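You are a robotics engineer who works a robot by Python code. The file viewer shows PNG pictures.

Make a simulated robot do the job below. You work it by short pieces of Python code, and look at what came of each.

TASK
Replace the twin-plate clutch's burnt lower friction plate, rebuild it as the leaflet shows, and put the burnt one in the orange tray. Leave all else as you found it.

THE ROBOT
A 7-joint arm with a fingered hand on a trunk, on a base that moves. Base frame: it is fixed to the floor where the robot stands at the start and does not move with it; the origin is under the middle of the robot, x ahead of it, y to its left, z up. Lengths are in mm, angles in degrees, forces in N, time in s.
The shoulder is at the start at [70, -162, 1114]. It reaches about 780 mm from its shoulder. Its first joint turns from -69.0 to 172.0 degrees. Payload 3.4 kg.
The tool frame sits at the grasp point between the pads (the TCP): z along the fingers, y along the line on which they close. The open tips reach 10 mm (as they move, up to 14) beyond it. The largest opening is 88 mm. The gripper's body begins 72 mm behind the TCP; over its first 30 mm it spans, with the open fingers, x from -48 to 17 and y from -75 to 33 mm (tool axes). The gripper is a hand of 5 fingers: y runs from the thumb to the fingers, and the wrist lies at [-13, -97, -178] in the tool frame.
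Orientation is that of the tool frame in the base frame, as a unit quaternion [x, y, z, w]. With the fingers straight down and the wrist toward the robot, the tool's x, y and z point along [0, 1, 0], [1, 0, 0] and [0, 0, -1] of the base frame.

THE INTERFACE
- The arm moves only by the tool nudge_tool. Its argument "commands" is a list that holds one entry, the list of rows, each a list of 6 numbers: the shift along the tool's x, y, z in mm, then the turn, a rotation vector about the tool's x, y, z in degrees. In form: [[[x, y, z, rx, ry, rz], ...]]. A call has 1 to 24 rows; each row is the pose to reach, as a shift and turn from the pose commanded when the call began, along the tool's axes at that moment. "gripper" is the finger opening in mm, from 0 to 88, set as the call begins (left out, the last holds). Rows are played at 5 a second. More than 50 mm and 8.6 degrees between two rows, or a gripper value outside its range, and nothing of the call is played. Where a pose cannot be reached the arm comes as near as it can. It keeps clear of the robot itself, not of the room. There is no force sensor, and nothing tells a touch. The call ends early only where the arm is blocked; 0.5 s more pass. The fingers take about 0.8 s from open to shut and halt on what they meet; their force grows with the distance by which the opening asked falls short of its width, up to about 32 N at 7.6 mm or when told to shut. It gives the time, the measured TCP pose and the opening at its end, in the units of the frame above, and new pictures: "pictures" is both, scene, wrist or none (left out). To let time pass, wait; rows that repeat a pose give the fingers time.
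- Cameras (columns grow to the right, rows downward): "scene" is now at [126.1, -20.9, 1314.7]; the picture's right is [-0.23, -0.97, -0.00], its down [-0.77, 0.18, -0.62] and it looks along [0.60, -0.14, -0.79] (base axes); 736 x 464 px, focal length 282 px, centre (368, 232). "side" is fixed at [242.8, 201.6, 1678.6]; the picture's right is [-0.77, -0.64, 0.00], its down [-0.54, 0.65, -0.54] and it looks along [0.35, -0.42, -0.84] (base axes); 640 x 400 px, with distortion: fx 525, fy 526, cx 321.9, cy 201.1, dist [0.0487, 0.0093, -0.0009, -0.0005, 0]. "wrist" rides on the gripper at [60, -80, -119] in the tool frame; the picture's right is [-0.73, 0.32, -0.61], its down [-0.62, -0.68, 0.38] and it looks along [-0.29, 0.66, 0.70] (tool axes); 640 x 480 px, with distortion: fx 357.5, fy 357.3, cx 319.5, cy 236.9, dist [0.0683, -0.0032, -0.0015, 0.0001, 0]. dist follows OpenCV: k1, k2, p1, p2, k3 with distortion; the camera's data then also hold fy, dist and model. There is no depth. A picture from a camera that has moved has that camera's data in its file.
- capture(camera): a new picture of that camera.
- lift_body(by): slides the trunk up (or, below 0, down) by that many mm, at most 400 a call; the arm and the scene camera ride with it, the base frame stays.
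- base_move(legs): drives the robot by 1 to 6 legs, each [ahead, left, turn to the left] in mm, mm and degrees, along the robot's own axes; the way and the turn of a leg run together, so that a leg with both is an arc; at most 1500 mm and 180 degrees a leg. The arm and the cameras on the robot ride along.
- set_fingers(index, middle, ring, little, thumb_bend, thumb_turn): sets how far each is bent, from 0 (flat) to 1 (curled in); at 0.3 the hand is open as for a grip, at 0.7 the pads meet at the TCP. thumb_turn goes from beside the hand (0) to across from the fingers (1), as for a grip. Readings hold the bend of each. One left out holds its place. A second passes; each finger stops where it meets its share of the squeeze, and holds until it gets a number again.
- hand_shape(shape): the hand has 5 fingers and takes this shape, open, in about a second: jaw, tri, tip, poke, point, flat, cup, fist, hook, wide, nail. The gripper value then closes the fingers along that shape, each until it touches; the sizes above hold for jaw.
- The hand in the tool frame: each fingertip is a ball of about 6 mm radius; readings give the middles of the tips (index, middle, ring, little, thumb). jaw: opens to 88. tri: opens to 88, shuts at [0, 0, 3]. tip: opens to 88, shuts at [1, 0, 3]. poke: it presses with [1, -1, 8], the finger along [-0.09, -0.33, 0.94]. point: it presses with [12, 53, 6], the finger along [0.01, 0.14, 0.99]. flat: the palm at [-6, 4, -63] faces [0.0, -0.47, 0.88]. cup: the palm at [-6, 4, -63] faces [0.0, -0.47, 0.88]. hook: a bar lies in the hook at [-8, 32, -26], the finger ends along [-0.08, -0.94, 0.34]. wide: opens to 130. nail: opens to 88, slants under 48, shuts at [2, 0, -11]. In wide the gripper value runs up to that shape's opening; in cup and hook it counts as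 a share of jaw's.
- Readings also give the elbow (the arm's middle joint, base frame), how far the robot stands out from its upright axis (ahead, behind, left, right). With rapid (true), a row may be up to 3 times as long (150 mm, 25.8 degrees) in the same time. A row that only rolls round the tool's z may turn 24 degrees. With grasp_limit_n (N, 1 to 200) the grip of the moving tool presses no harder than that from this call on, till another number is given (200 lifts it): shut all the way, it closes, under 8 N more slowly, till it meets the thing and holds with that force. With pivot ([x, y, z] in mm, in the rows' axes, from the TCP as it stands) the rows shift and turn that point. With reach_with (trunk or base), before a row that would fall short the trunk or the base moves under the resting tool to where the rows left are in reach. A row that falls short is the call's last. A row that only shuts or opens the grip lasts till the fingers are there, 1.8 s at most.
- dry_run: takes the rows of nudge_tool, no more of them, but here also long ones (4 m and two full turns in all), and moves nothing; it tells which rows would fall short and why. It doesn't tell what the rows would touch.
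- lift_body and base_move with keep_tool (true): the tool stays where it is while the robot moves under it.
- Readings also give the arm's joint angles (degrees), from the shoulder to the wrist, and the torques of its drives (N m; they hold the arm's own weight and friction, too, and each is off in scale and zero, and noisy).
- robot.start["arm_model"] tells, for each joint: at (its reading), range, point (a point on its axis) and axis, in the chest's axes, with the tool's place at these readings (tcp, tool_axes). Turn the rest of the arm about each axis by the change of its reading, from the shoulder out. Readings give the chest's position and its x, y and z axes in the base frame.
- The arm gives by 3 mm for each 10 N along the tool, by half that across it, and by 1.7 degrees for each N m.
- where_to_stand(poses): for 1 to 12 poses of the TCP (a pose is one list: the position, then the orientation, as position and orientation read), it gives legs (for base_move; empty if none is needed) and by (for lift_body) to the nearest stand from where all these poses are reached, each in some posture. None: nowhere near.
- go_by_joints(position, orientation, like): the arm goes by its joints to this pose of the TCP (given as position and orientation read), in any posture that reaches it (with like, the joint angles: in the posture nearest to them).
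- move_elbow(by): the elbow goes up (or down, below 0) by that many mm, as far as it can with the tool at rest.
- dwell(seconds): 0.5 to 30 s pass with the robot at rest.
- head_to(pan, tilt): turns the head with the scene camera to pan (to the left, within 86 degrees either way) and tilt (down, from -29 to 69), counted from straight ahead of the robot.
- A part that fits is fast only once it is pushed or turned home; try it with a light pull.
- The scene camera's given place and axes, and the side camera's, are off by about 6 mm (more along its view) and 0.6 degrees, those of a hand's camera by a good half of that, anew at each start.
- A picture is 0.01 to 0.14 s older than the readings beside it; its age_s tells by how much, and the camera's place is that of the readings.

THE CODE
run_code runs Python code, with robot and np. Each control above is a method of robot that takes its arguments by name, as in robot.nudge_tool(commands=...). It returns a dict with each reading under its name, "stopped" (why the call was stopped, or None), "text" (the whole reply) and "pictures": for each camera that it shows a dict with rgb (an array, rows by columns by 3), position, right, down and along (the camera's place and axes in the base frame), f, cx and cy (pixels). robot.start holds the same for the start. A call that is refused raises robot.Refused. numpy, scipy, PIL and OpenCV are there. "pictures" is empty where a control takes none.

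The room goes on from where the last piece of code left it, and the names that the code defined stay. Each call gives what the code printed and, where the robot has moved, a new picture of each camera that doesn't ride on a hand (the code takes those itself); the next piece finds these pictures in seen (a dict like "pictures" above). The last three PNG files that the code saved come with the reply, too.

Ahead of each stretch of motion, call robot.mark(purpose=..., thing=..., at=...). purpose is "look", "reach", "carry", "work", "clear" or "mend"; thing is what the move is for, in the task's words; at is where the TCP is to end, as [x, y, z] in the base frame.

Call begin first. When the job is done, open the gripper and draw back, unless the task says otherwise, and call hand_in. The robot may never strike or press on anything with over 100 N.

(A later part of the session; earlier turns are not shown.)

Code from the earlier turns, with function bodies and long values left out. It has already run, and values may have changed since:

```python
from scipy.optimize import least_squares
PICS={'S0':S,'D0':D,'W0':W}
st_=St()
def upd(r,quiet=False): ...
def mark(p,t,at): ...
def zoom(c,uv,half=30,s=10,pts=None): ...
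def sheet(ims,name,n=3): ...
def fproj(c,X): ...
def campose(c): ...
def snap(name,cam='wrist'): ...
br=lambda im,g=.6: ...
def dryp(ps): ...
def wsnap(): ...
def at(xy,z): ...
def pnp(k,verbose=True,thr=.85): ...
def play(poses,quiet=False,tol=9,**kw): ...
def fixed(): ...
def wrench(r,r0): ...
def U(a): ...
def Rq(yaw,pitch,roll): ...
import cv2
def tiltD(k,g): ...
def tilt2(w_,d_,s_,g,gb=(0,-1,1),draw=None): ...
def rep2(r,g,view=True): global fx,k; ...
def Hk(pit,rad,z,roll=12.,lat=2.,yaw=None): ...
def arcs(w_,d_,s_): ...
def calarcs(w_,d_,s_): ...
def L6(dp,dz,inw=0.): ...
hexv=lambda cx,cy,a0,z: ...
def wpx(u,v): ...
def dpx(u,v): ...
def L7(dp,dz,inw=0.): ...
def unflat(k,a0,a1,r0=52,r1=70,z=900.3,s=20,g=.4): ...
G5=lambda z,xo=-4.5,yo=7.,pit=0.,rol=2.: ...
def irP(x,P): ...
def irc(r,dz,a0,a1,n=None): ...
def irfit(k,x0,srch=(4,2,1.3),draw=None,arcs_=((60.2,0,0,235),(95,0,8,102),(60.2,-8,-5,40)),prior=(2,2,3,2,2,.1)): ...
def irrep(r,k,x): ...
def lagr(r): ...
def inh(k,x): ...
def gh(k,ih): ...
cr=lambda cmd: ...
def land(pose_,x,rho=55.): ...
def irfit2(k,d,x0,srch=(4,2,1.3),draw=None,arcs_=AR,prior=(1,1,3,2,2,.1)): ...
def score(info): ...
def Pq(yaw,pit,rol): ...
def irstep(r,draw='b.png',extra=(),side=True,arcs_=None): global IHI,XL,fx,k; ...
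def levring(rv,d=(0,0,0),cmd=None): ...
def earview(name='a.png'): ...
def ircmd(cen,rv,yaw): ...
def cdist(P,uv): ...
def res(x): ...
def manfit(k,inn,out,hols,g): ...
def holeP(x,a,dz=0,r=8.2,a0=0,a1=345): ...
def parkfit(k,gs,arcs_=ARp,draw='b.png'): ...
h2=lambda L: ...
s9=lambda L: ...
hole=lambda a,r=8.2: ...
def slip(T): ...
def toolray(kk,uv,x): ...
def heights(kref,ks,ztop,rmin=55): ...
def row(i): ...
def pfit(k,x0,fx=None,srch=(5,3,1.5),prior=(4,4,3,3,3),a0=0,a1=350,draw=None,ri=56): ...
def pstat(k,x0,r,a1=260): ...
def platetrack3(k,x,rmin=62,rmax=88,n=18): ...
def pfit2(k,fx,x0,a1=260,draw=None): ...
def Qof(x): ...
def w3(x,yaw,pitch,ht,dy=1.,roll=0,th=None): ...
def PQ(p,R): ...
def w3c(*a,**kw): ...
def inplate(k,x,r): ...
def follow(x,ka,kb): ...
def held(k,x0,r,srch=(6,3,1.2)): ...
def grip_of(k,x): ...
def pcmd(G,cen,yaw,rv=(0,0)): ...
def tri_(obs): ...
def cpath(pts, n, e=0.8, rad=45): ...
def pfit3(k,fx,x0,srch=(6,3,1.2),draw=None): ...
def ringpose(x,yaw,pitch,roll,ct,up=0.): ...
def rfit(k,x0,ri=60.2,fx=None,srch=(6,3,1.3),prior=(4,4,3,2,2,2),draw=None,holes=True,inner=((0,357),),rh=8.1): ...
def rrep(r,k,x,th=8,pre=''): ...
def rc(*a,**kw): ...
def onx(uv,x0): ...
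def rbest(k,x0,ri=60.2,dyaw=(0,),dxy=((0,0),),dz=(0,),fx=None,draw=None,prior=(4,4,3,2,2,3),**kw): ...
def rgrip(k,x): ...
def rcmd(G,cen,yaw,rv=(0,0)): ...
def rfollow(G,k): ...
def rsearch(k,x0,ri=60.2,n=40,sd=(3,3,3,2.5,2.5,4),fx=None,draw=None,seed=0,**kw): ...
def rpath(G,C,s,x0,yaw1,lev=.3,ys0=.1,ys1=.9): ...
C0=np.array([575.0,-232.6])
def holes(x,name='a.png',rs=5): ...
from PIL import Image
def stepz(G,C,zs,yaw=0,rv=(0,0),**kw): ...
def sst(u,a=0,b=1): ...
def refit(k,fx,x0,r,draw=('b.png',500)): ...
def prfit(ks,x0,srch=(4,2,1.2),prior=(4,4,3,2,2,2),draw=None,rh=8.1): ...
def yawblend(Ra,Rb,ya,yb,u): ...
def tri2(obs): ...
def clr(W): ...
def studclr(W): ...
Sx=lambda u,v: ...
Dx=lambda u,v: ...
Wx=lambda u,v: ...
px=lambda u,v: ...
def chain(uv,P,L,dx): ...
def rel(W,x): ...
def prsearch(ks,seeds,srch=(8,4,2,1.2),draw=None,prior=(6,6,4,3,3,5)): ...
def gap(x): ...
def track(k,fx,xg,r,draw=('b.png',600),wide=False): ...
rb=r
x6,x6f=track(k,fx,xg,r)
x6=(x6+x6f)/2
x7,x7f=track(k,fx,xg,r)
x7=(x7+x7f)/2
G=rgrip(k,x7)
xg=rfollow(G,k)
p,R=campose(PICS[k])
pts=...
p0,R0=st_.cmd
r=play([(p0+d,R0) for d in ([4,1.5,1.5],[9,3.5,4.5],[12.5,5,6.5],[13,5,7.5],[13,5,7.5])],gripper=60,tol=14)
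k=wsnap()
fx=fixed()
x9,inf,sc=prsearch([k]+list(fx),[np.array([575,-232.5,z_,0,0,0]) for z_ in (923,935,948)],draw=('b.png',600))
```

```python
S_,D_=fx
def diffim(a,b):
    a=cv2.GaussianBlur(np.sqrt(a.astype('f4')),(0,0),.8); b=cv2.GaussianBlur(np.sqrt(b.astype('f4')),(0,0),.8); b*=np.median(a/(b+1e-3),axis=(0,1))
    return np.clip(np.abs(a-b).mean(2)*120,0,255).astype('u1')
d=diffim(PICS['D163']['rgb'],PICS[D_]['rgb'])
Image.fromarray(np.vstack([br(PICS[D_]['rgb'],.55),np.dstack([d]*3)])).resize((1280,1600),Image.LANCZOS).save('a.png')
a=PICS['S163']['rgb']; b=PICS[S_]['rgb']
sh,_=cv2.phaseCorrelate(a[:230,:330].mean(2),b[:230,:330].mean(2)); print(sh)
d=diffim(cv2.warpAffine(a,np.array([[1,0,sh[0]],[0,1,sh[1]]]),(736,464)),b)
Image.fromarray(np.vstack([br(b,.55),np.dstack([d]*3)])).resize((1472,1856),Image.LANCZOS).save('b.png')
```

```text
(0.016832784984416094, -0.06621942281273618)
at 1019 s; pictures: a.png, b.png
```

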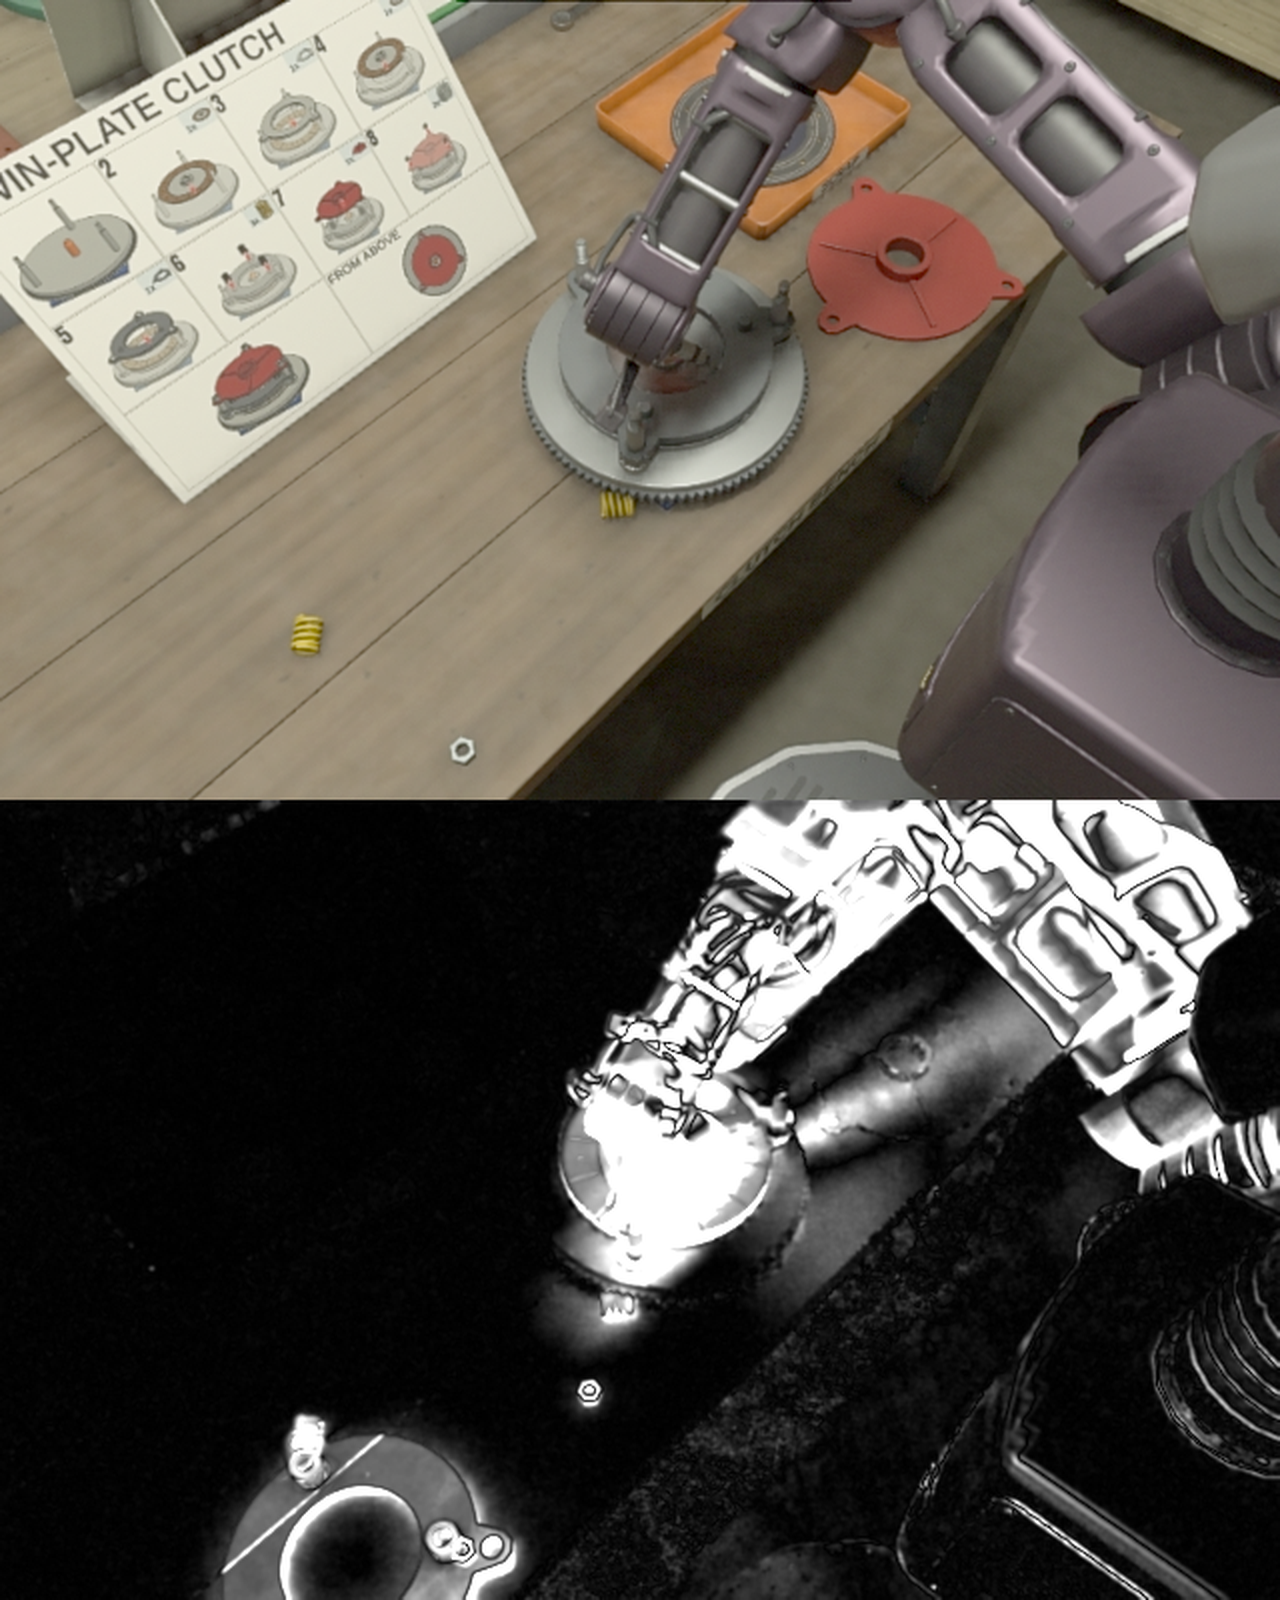

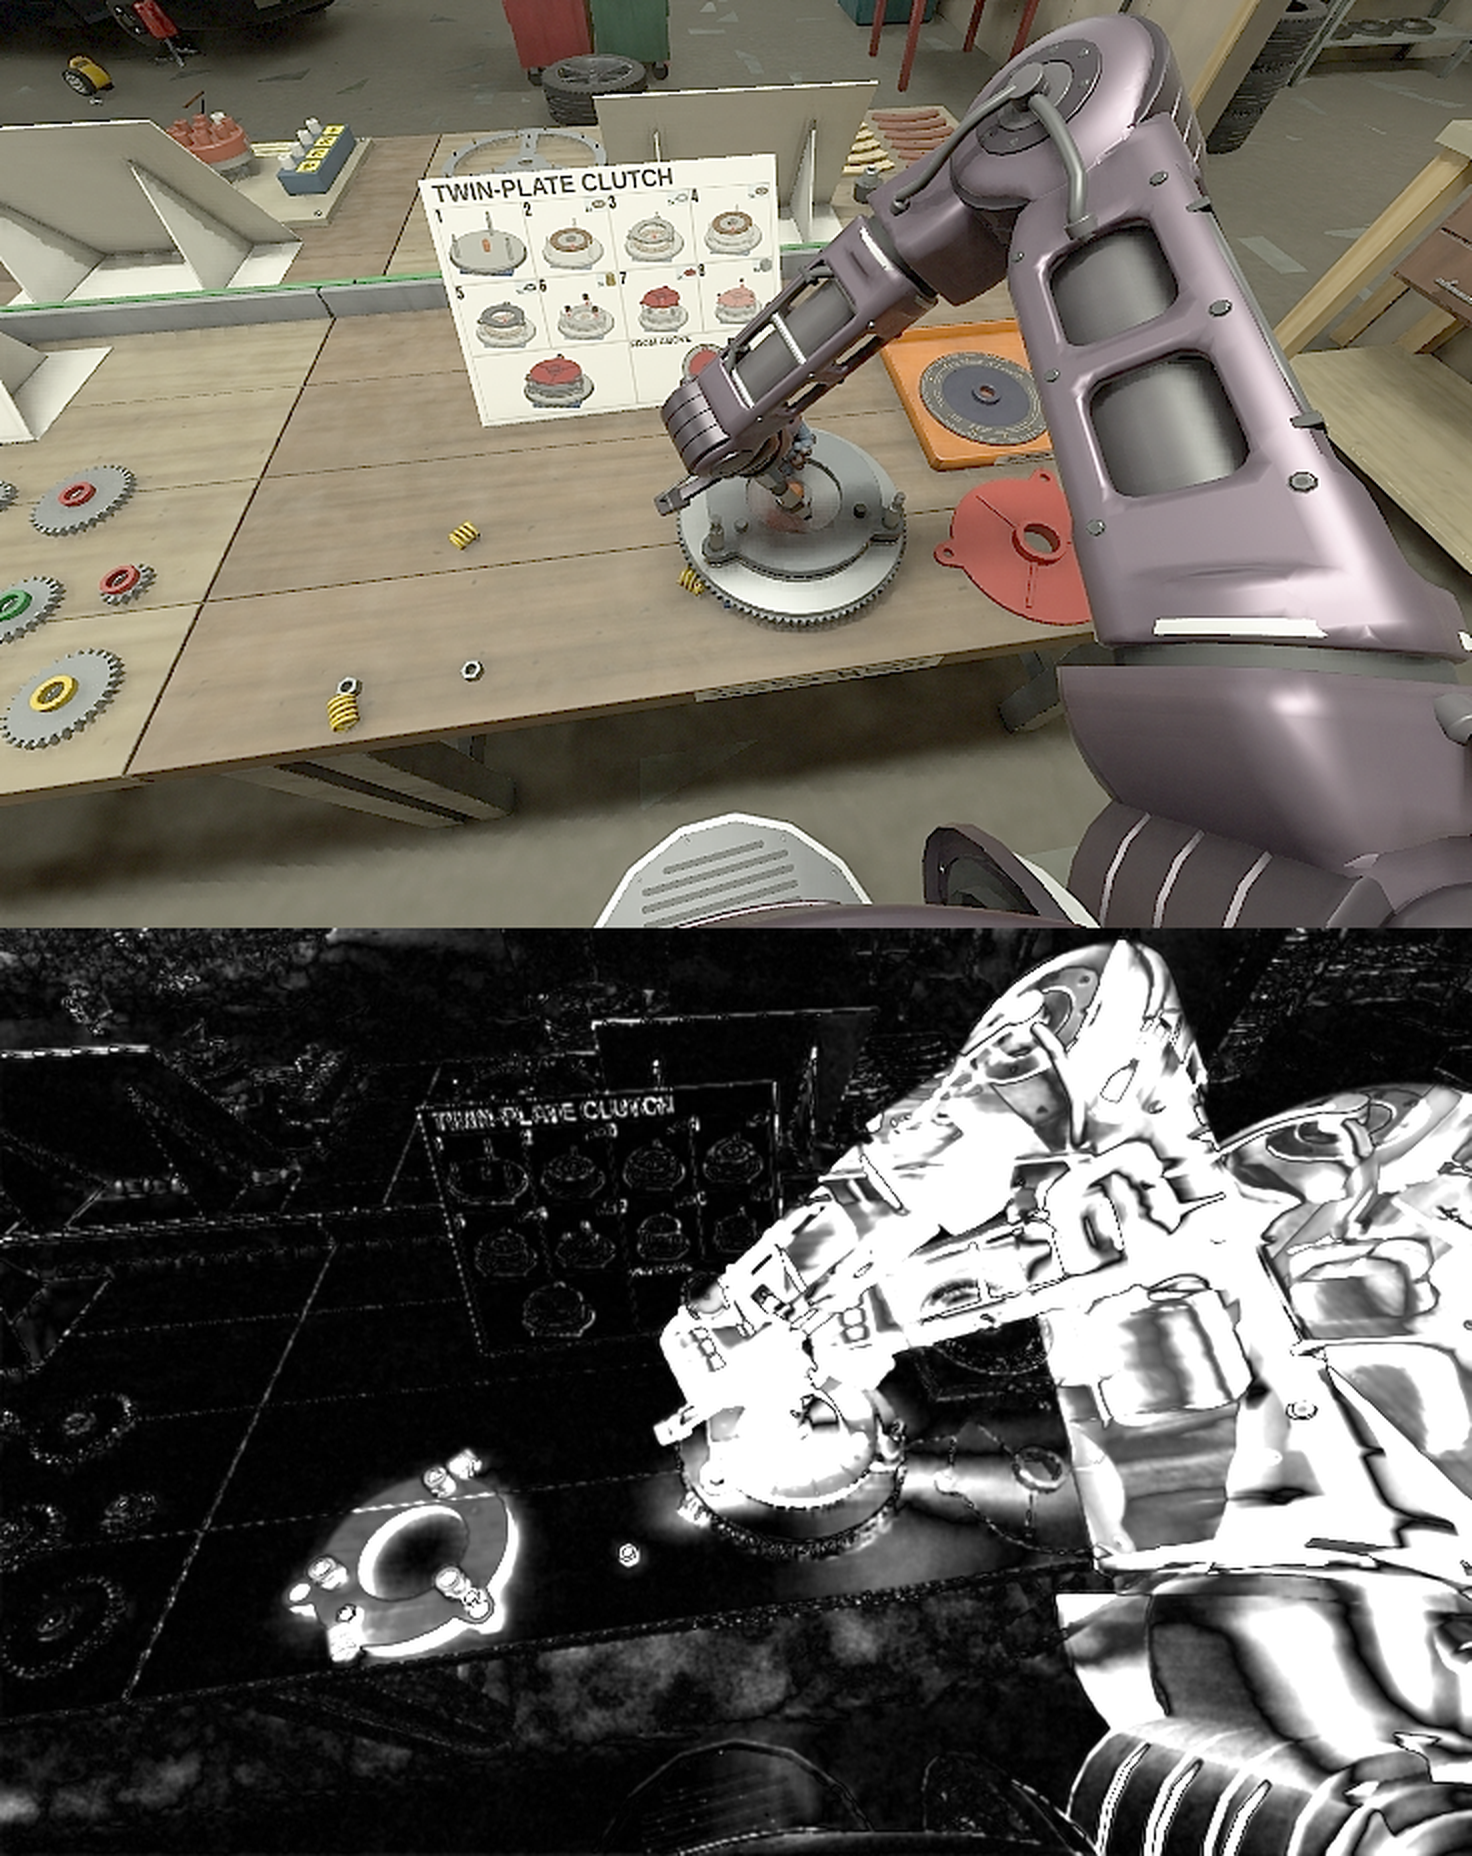

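```python
t=[]
for kk in ('W483','W484','W486','W487','W488','W490','W491','W492','W494'):
    u=fproj(PICS[kk],np.array([[523,-112,862.]]))[0]
    t.append(br(zoom(PICS[kk],np.clip(u,60,420),60,5),.38))
sheet(t,'a.png',3)
sheet([br(zoom(PICS[S_],(347,292),20,20),.5),br(zoom(PICS[D_],(311,252),20,20),.5)],'b.png',2)
```

```text
at 1019 s; pictures: a.png, b.png
```

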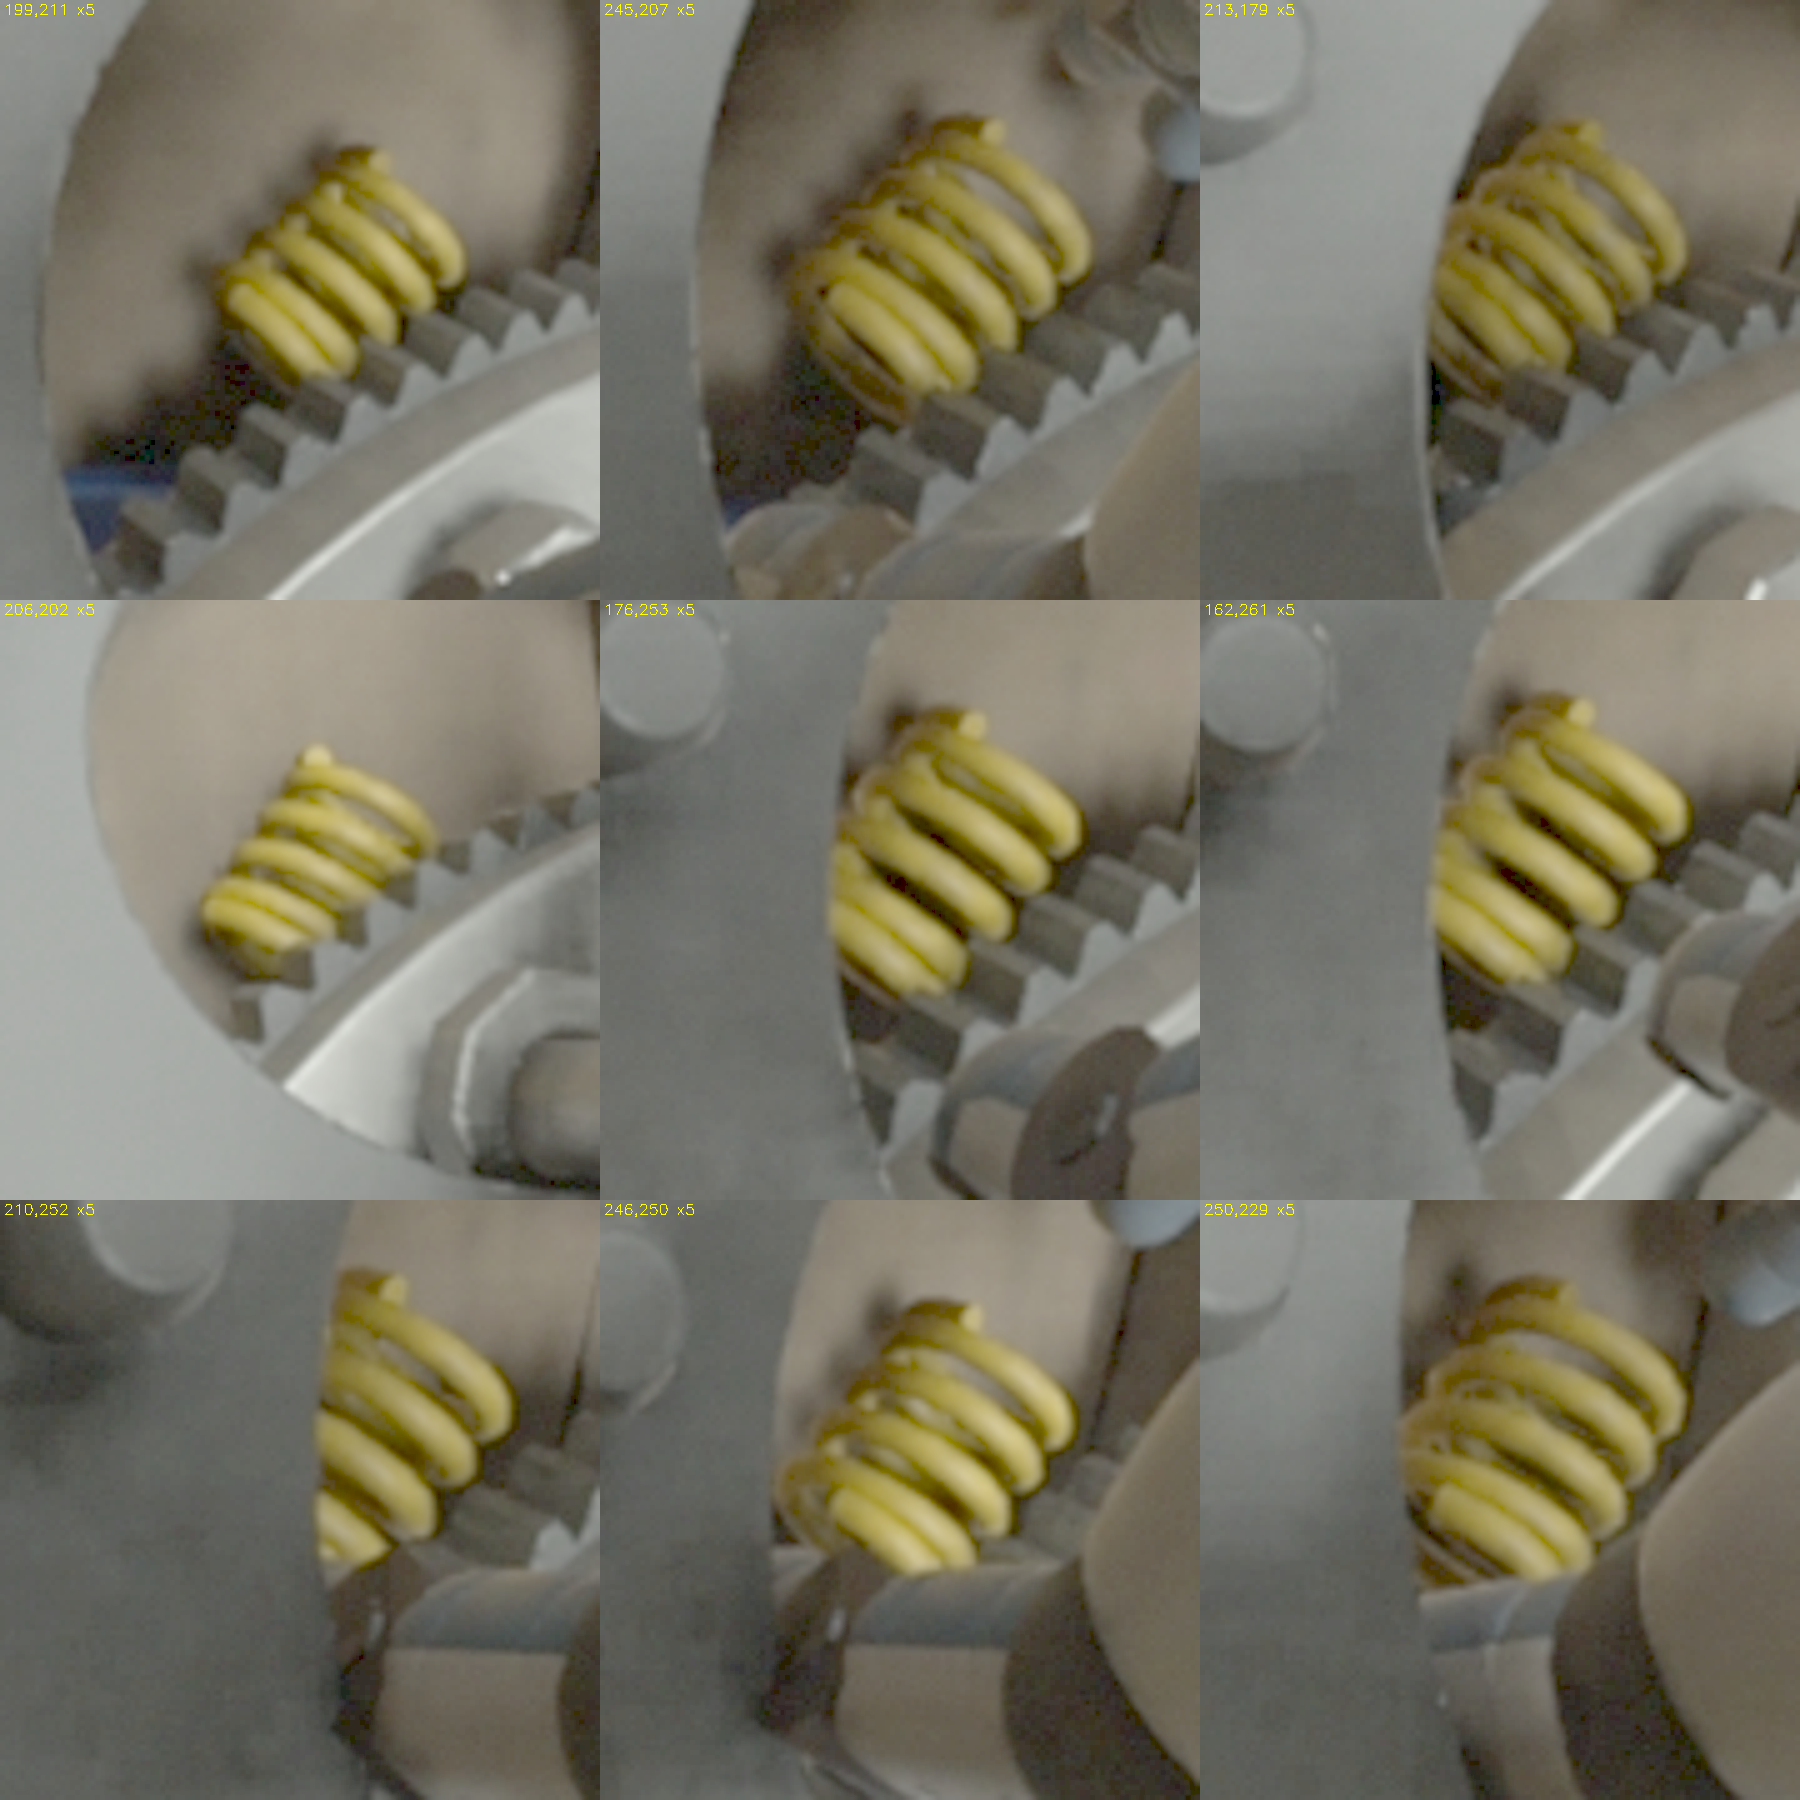

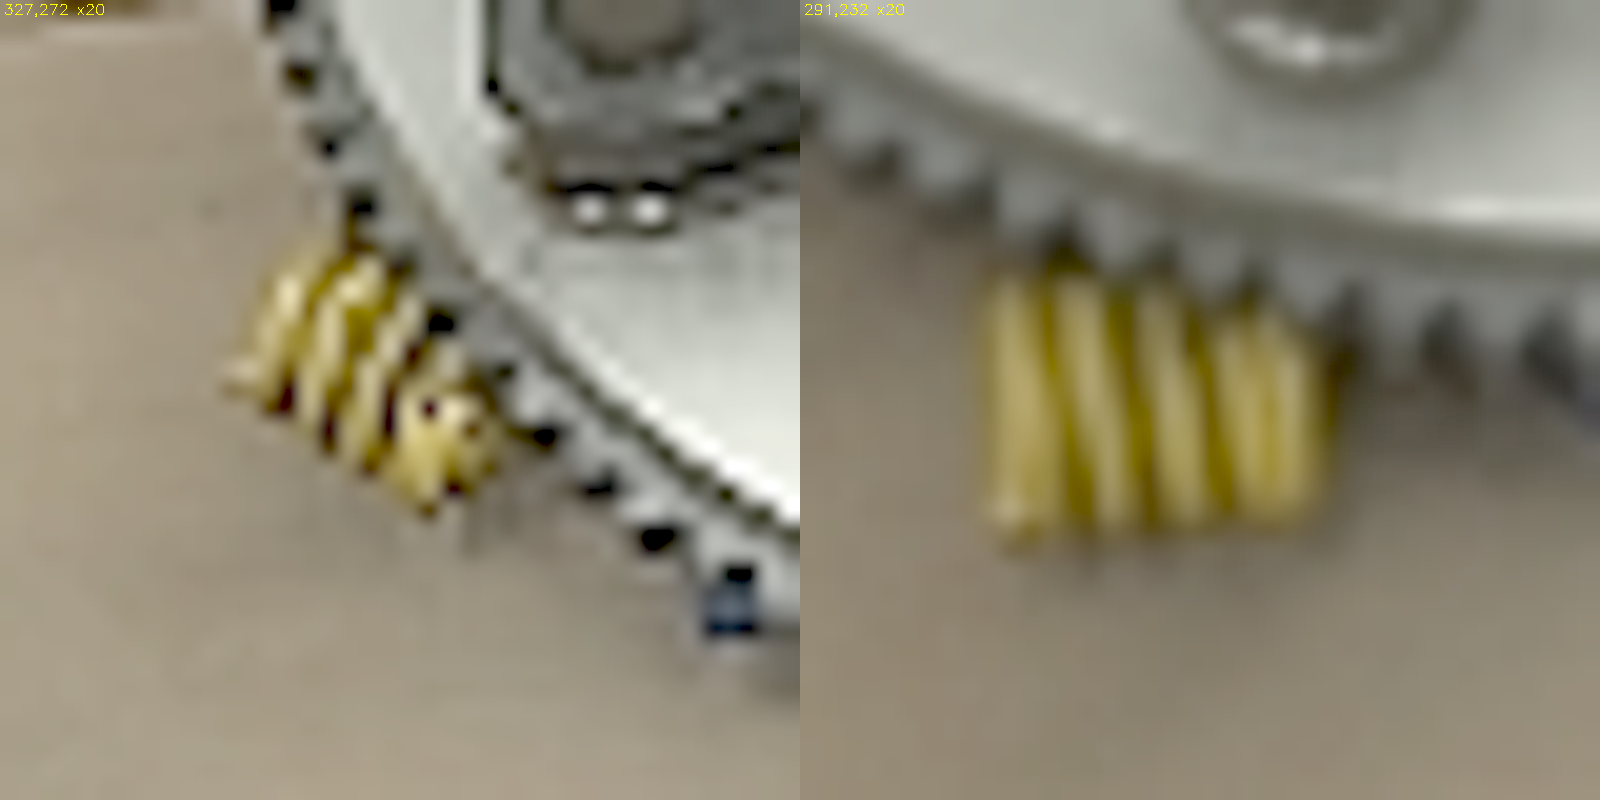

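```python
mark('look','nut',st_.cmd[0])
r=robot.head_to(pan=50,tilt=55); upd(r,True); snap('SH1','scene')
Image.fromarray(br(PICS['SH1']['rgb'],.55)).resize((1840,1160),Image.LANCZOS).save('a.png')
Image.fromarray(np.hstack([br(PICS[kk]['rgb'][0:240,340:640],.6) for kk in ('W481','W482')])).resize((1800,720),Image.LANCZOS).save('b.png')
```

```text
at 1021 s; pictures: scene, side, a.png, b.png
```

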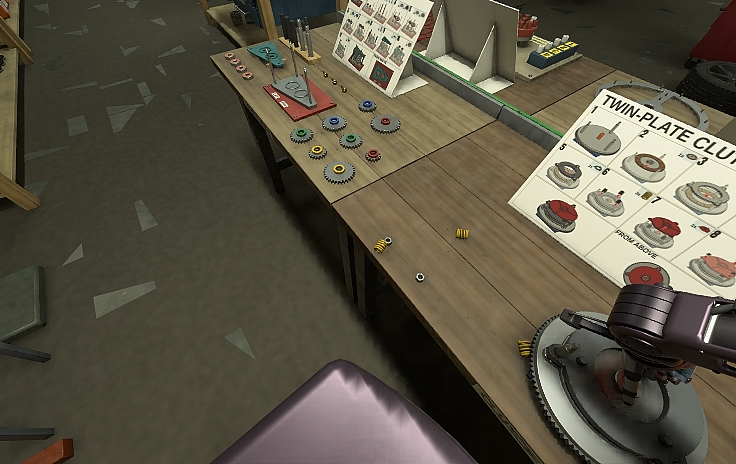

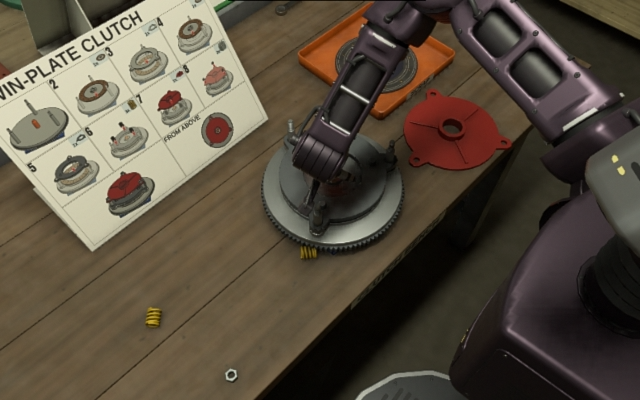

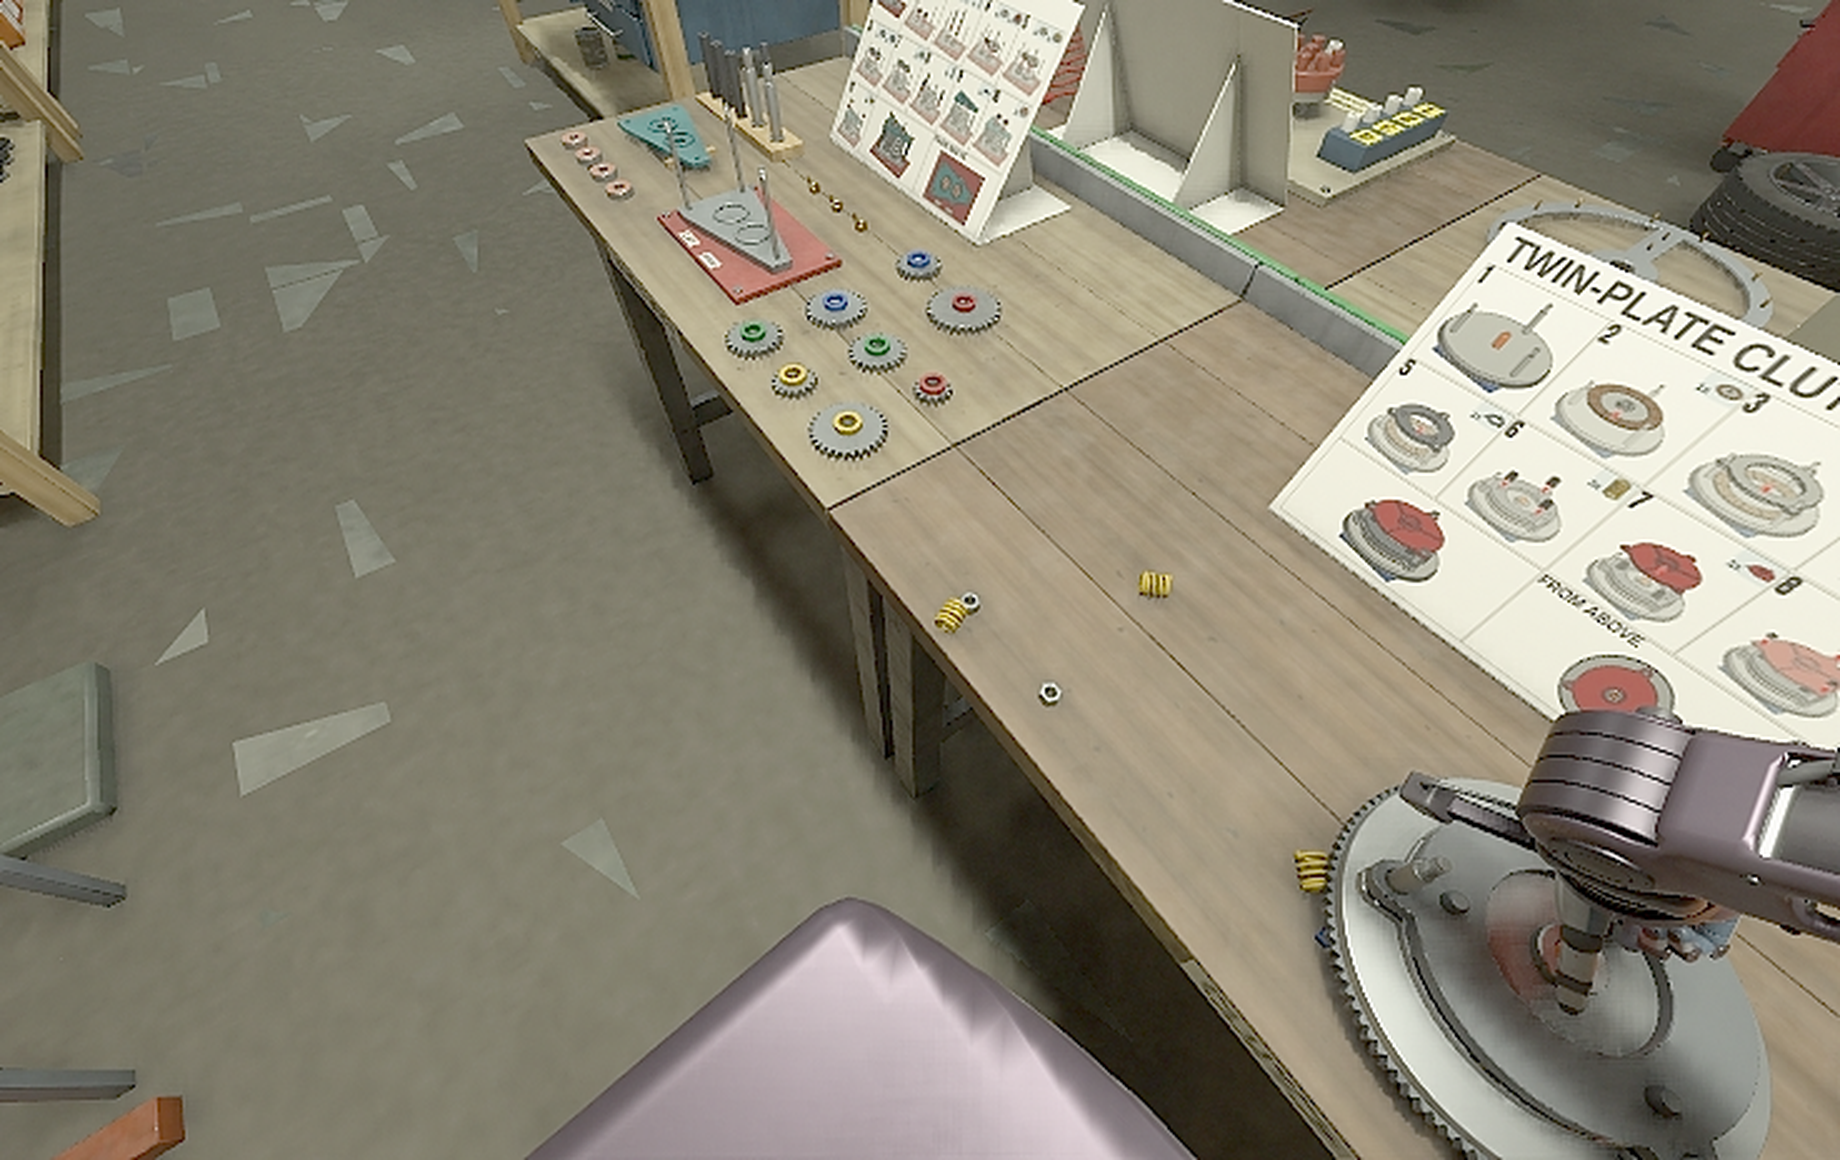

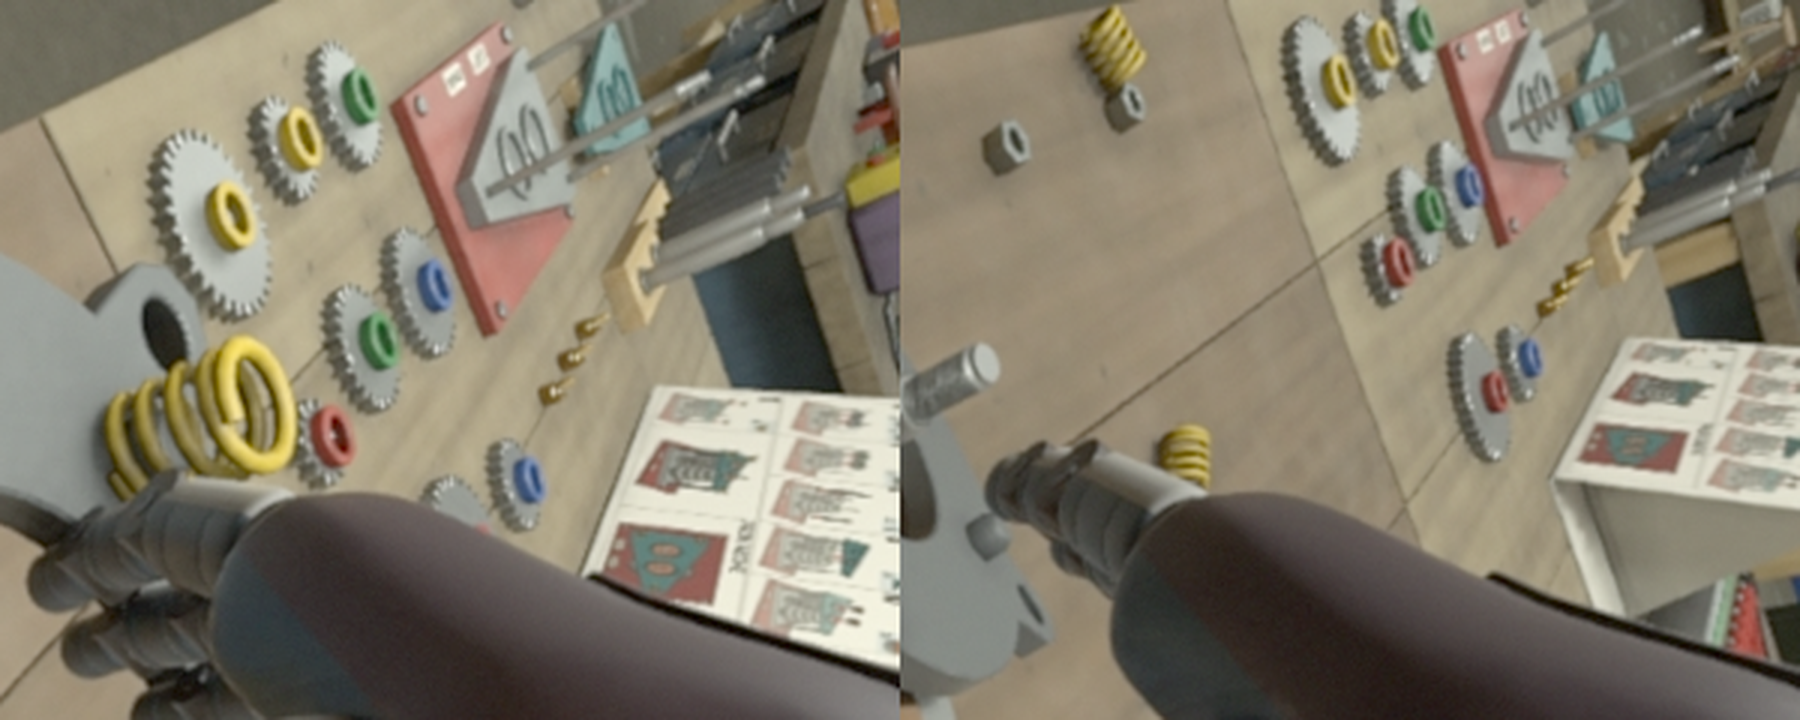

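```python
pnp('SH1')
def cylP(x,R_=11.5,L=29,n=24):
    a=np.r_[U(x[3])[:2],0]; b=np.cross([0,0,1],a); t=np.linspace(0,2*np.pi,n,endpoint=False)
    return np.vstack([x[:3]+s*a*L/2+R_*(np.cos(t)[:,None]*b+np.sin(t)[:,None]*np.array([0,0,1])) for s in (-1,1)])
def ymask(im):
    f=cv2.GaussianBlur(im.astype('f4'),(0,0),.5); R_,G_,B_=f[...,0],f[...,1],f[...,2]
    return np.clip(((G_-B_)/(G_+6)-.36)/.14,0,1)*(G_>.62*R_)
def hullpts(c,P,half):
    u=fproj(c,P[None])[0]; u0,v0=int(u[0])-half,int(u[1])-half; u0=max(u0,0); v0=max(v0,0)
    m=ymask(c['rgb'])[v0:v0+2*half,u0:u0+2*half]; s=4; m=cv2.resize(m,None,fx=s,fy=s,interpolation=cv2.INTER_CUBIC)>.5
    n_,lab,stt,_=cv2.connectedComponentsWithStats(cv2.morphologyEx(m.astype('u1'),cv2.MORPH_CLOSE,np.ones((9,9)))); i=1+stt[1:,4].argmax()
    pts=np.argwhere(lab==i)[:,::-1]; return (cv2.convexHull(pts.astype('f4'))[:,0]+.5)/s-.5+[u0,v0]
DIR=np.c_[np.cos(np.radians(np.arange(0,360,15))),np.sin(np.radians(np.arange(0,360,15)))]
def lyfit(cams,x0,free=False,z=861.5):
    Hs=[(c,(hullpts(c,np.array(x0[:3],float),h)@DIR.T).max(0)) for c,h in cams]
    def res(y): 
        x=np.r_[y[:2],z,y[2]]; return np.concatenate([(fproj(c,cylP(x,*(y[3:5] if free else (10.8,27.5))))@DIR.T).max(0)-h for c,h in Hs])
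    o=min((least_squares(res,[x0[0],x0[1],x0[3]+d]+([11,28] if free else []),loss='soft_l1',f_scale=.5) for d in (-30,0,30)),key=lambda o:o.cost); return o.x,np.median(abs(o.fun))
cS,cD,cH=PICS[S_],PICS[D_],PICS['SH1']
print('S1',lyfit([(cS,16),(cD,18),(cH,14)],[641,138,861.5,130],True))
print('S2',lyfit([(cS,16),(cH,16)],[468,238,861.5,0],True))
print('S3',lyfit([(cS,14),(cD,16)],[523,-108,861.5,20],True),lyfit([(PICS['W490'],70),(PICS['W483'],60)],[523,-108,861.5,20],True))
sheet([br(zoom(c,fproj(c,np.array([P]))[0],20,15),.7) for c,P in ((cS,(641,138,861.)),(cD,(641,138,861.)),(cH,(641,138,861.)),(cS,(478,238,861.)),(cH,(478,238,861.)),(PICS['W482'],(478,238,861.)))],'a.png',3)
```

```text
SH1 n 116 med 0.08 sg [0.5  0.55 0.42] 
S1 (array([643.1 , 138.75, 133.79,  10.86,  26.35]), np.float64(0.21203205249585722))
S2 (array([469.06, 237.46,  14.23,  11.65,  26.4 ]), np.float64(0.309885711145526))
S3 (array([ 527.01, -108.21,   34.04,    9.8 ,   27.83]), np.float64(0.4563329248856576)) (array([ 528.83, -107.14,   35.96,   10.9 ,   23.82]), np.float64(0.9634798479796132))
at 1021 s; pictures: a.png
```

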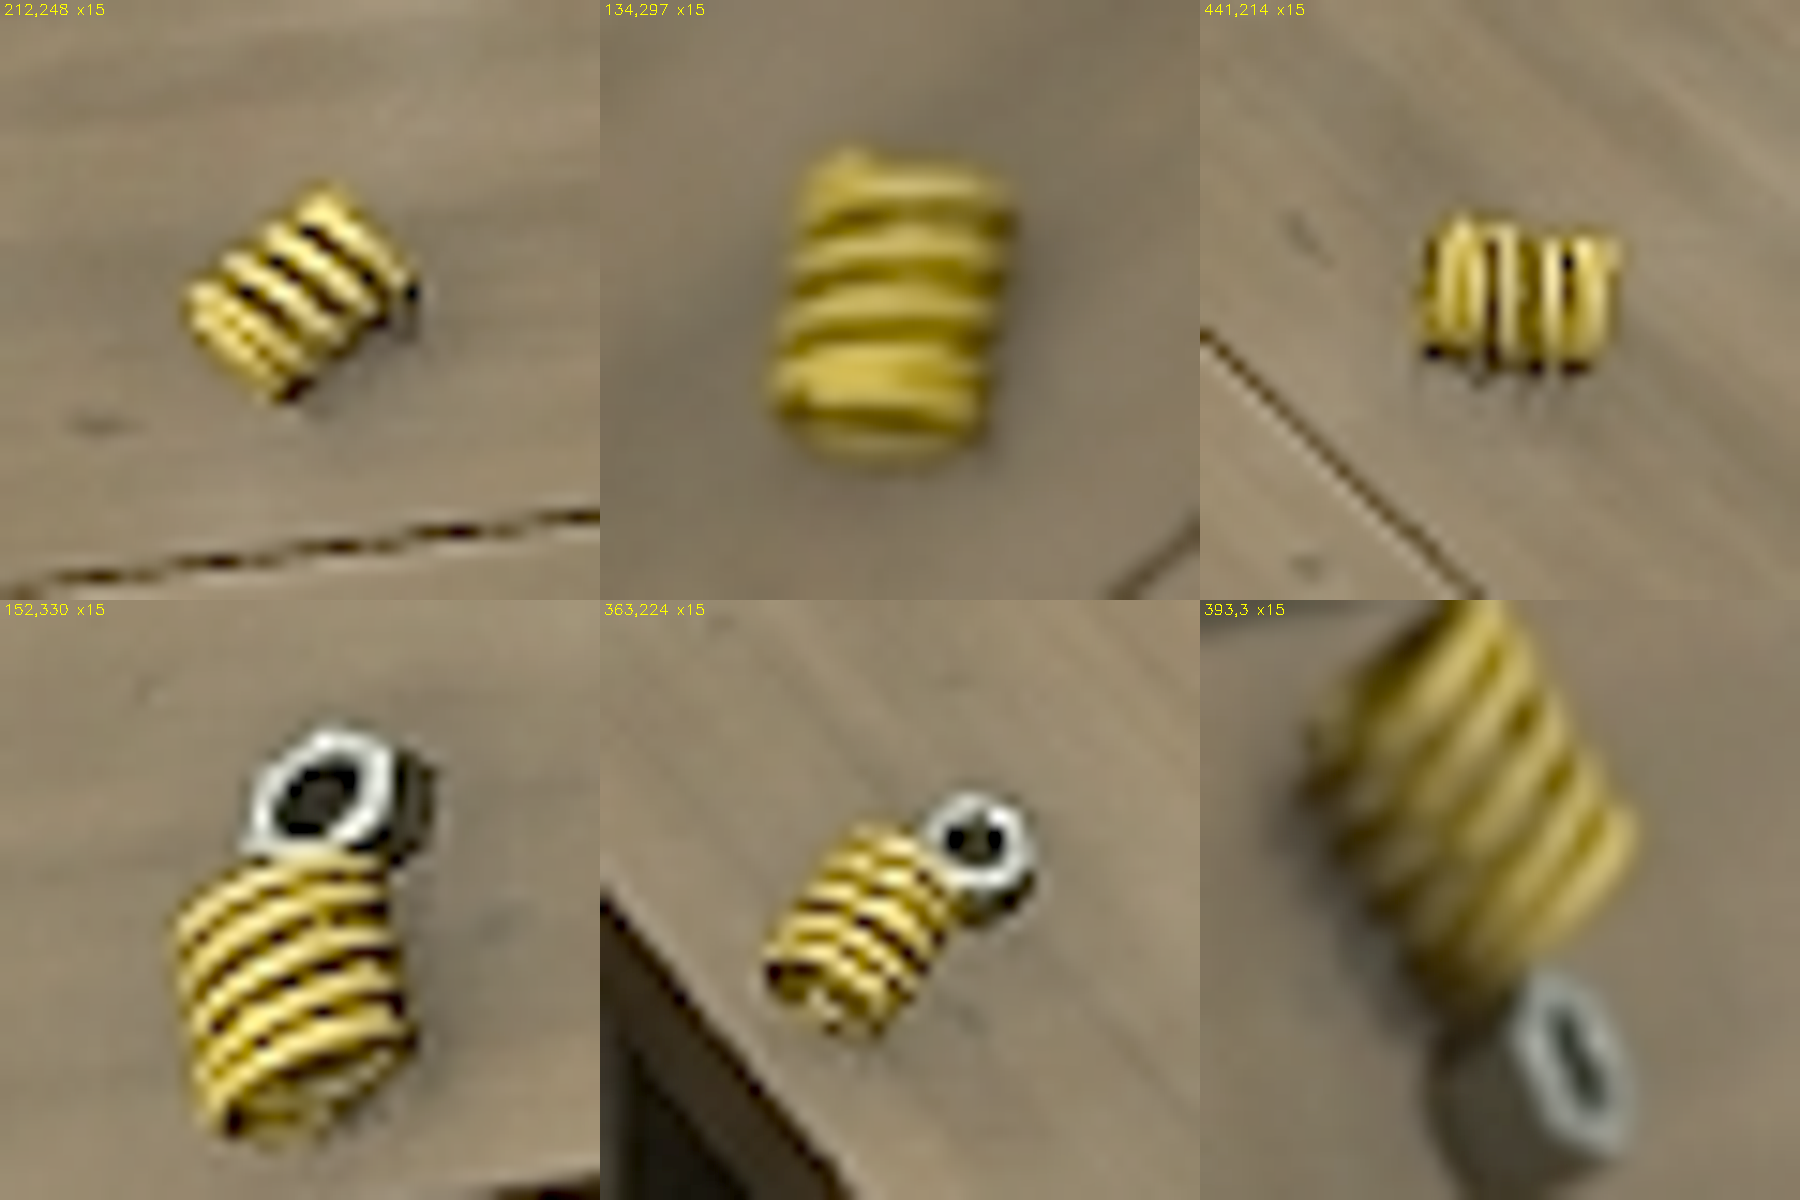

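```python
PEG={n:np.r_[C0+70.4*U(a)[:2],925.] for n,a in (('A',-4.8),('C',115.2),('B',235.2))}
def okc(p_,R_):
    t=dryp([(np.array(p_,float),R_)])
    if t.startswith('every'): return '.'
    t=t.split('fingertips')[0]
    return 'p' if 'another posture of the arm reaches' in t else ('t' if 'trunk' in t and 'reaches' in t else 'X')
print(dryp([(PEG['B']+[0,0,18],Rq(150,0,40))]))
yl=list(range(-120,211,15)); print('yaw     ',' '.join('%4d'%y for y in yl))
for n in 'CAB':
    for ro in (0,30,40,-50):
        print(n,'%4d  '%ro,' '.join('%4s'%okc(PEG[n]+[0,0,18],Rq(y,0,ro)) for y in yl))
for n,P,y in (('S1',(643,139,861.5),44),('S2',(469,237.5,861.5),104),('S3',(515,-75,861.5),125),('S3',(515,-75,861.5),100),('S3',(515,-75,861.5),80)):
    print(n,y,[(ro,okc(P,Rq(y,0,ro))) for ro in (-60,-50,-40,0,30,40)])
```

```text
would fall short: row 1 (row 1: joint 3, 6 at its end (1 is at the shoulder); short by 11.0 mm and 28.0 degrees; no clear posture reaches the last pose from here; it does with the base 71.0 mm ahead and 71.0 to the left; it does with the tool turned by [5.0, -12.0, 7.0] degrees about the base axes; with reach_with the robot looks for a place from which the rows are in reach)
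fingertips at the last pose, as now bent (base frame): [[500.0, -279.0, 945.0], [506.0, -270.0, 937.0], [563.0, -254.0, 965.0], [570.0, -245.0, 964.0], [566.0, -311.0, 941.0]]
yaw      -120 -105  -90  -75  -60  -45  -30  -15    0   15   30   45   60   75   90  105  120  135  150  165  180  195  210
C    0      p    p    .    .    .    .    .    .    .    .    .    .    .    .    .    .    .    .    .    .    p    p    p
C   30      p    p    p    p    X    X    .    .    .    .    .    .    .    .    .    .    .    X    X    X    X    X    X
C   40      p    p    X    X    X    p    .    .    .    .    .    .    .    .    .    X    X    X    X    X    X    X    X
C  -50      X    X    X    X    X    X    t    X    X    X    p    p    p    .    .    .    .    .    .    .    p    X    X
A    0      X    .    .    .    .    .    .    .    .    .    .    .    .    .    .    .    .    X    X    X    X    X    X
A   30      p    p    p    p    .    .    .    .    .    .    .    .    .    .    X    X    X    X    X    X    X    X    X
A   40      X    p    p    p    .    .    .    .    .    .    .    .    .    X    X    X    X    X    X    X    X    X    X
A  -50      t    X    X    X    t    X    X    X    .    .    .    .    .    .    .    .    .    .    .    X    X    X    X
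B    0      p    p    .    .    .    .    .    .    .    .    .    .    .    .    .    .    .    .    .    .    p    p    p
B   30      X    X    X    X    p    .    .    .    .    .    .    .    .    .    .    .    X    X    X    p    X    X    X
B   40      X    X    X    X    p    .    .    .    .    .    .    .    .    .    X    X    X    X    X    X    X    X    X
B  -50      X    X    p    X    X    t    t    X    X    p    p    p    .    .    .    .    .    .    .    p    X    X    X
S1 44 [(-60, 'X'), (-50, 'X'), (-40, 'X'), (0, '.'), (30, '.'), (40, '.')]
S2 104 [(-60, 'p'), (-50, '.'), (-40, '.'), (0, '.'), (30, 'X'), (40, 't')]
S3 125 [(-60, '.'), (-50, '.'), (-40, '.'), (0, '.'), (30, '.'), (40, 'X')]
S3 100 [(-60, 'p'), (-50, '.'), (-40, '.'), (0, '.'), (30, '.'), (40, '.')]
S3 80 [(-60, 'p'), (-50, 'p'), (-40, '.'), (0, '.'), (30, '.'), (40, '.')]
at 1021 s; pictures: scene, side
```

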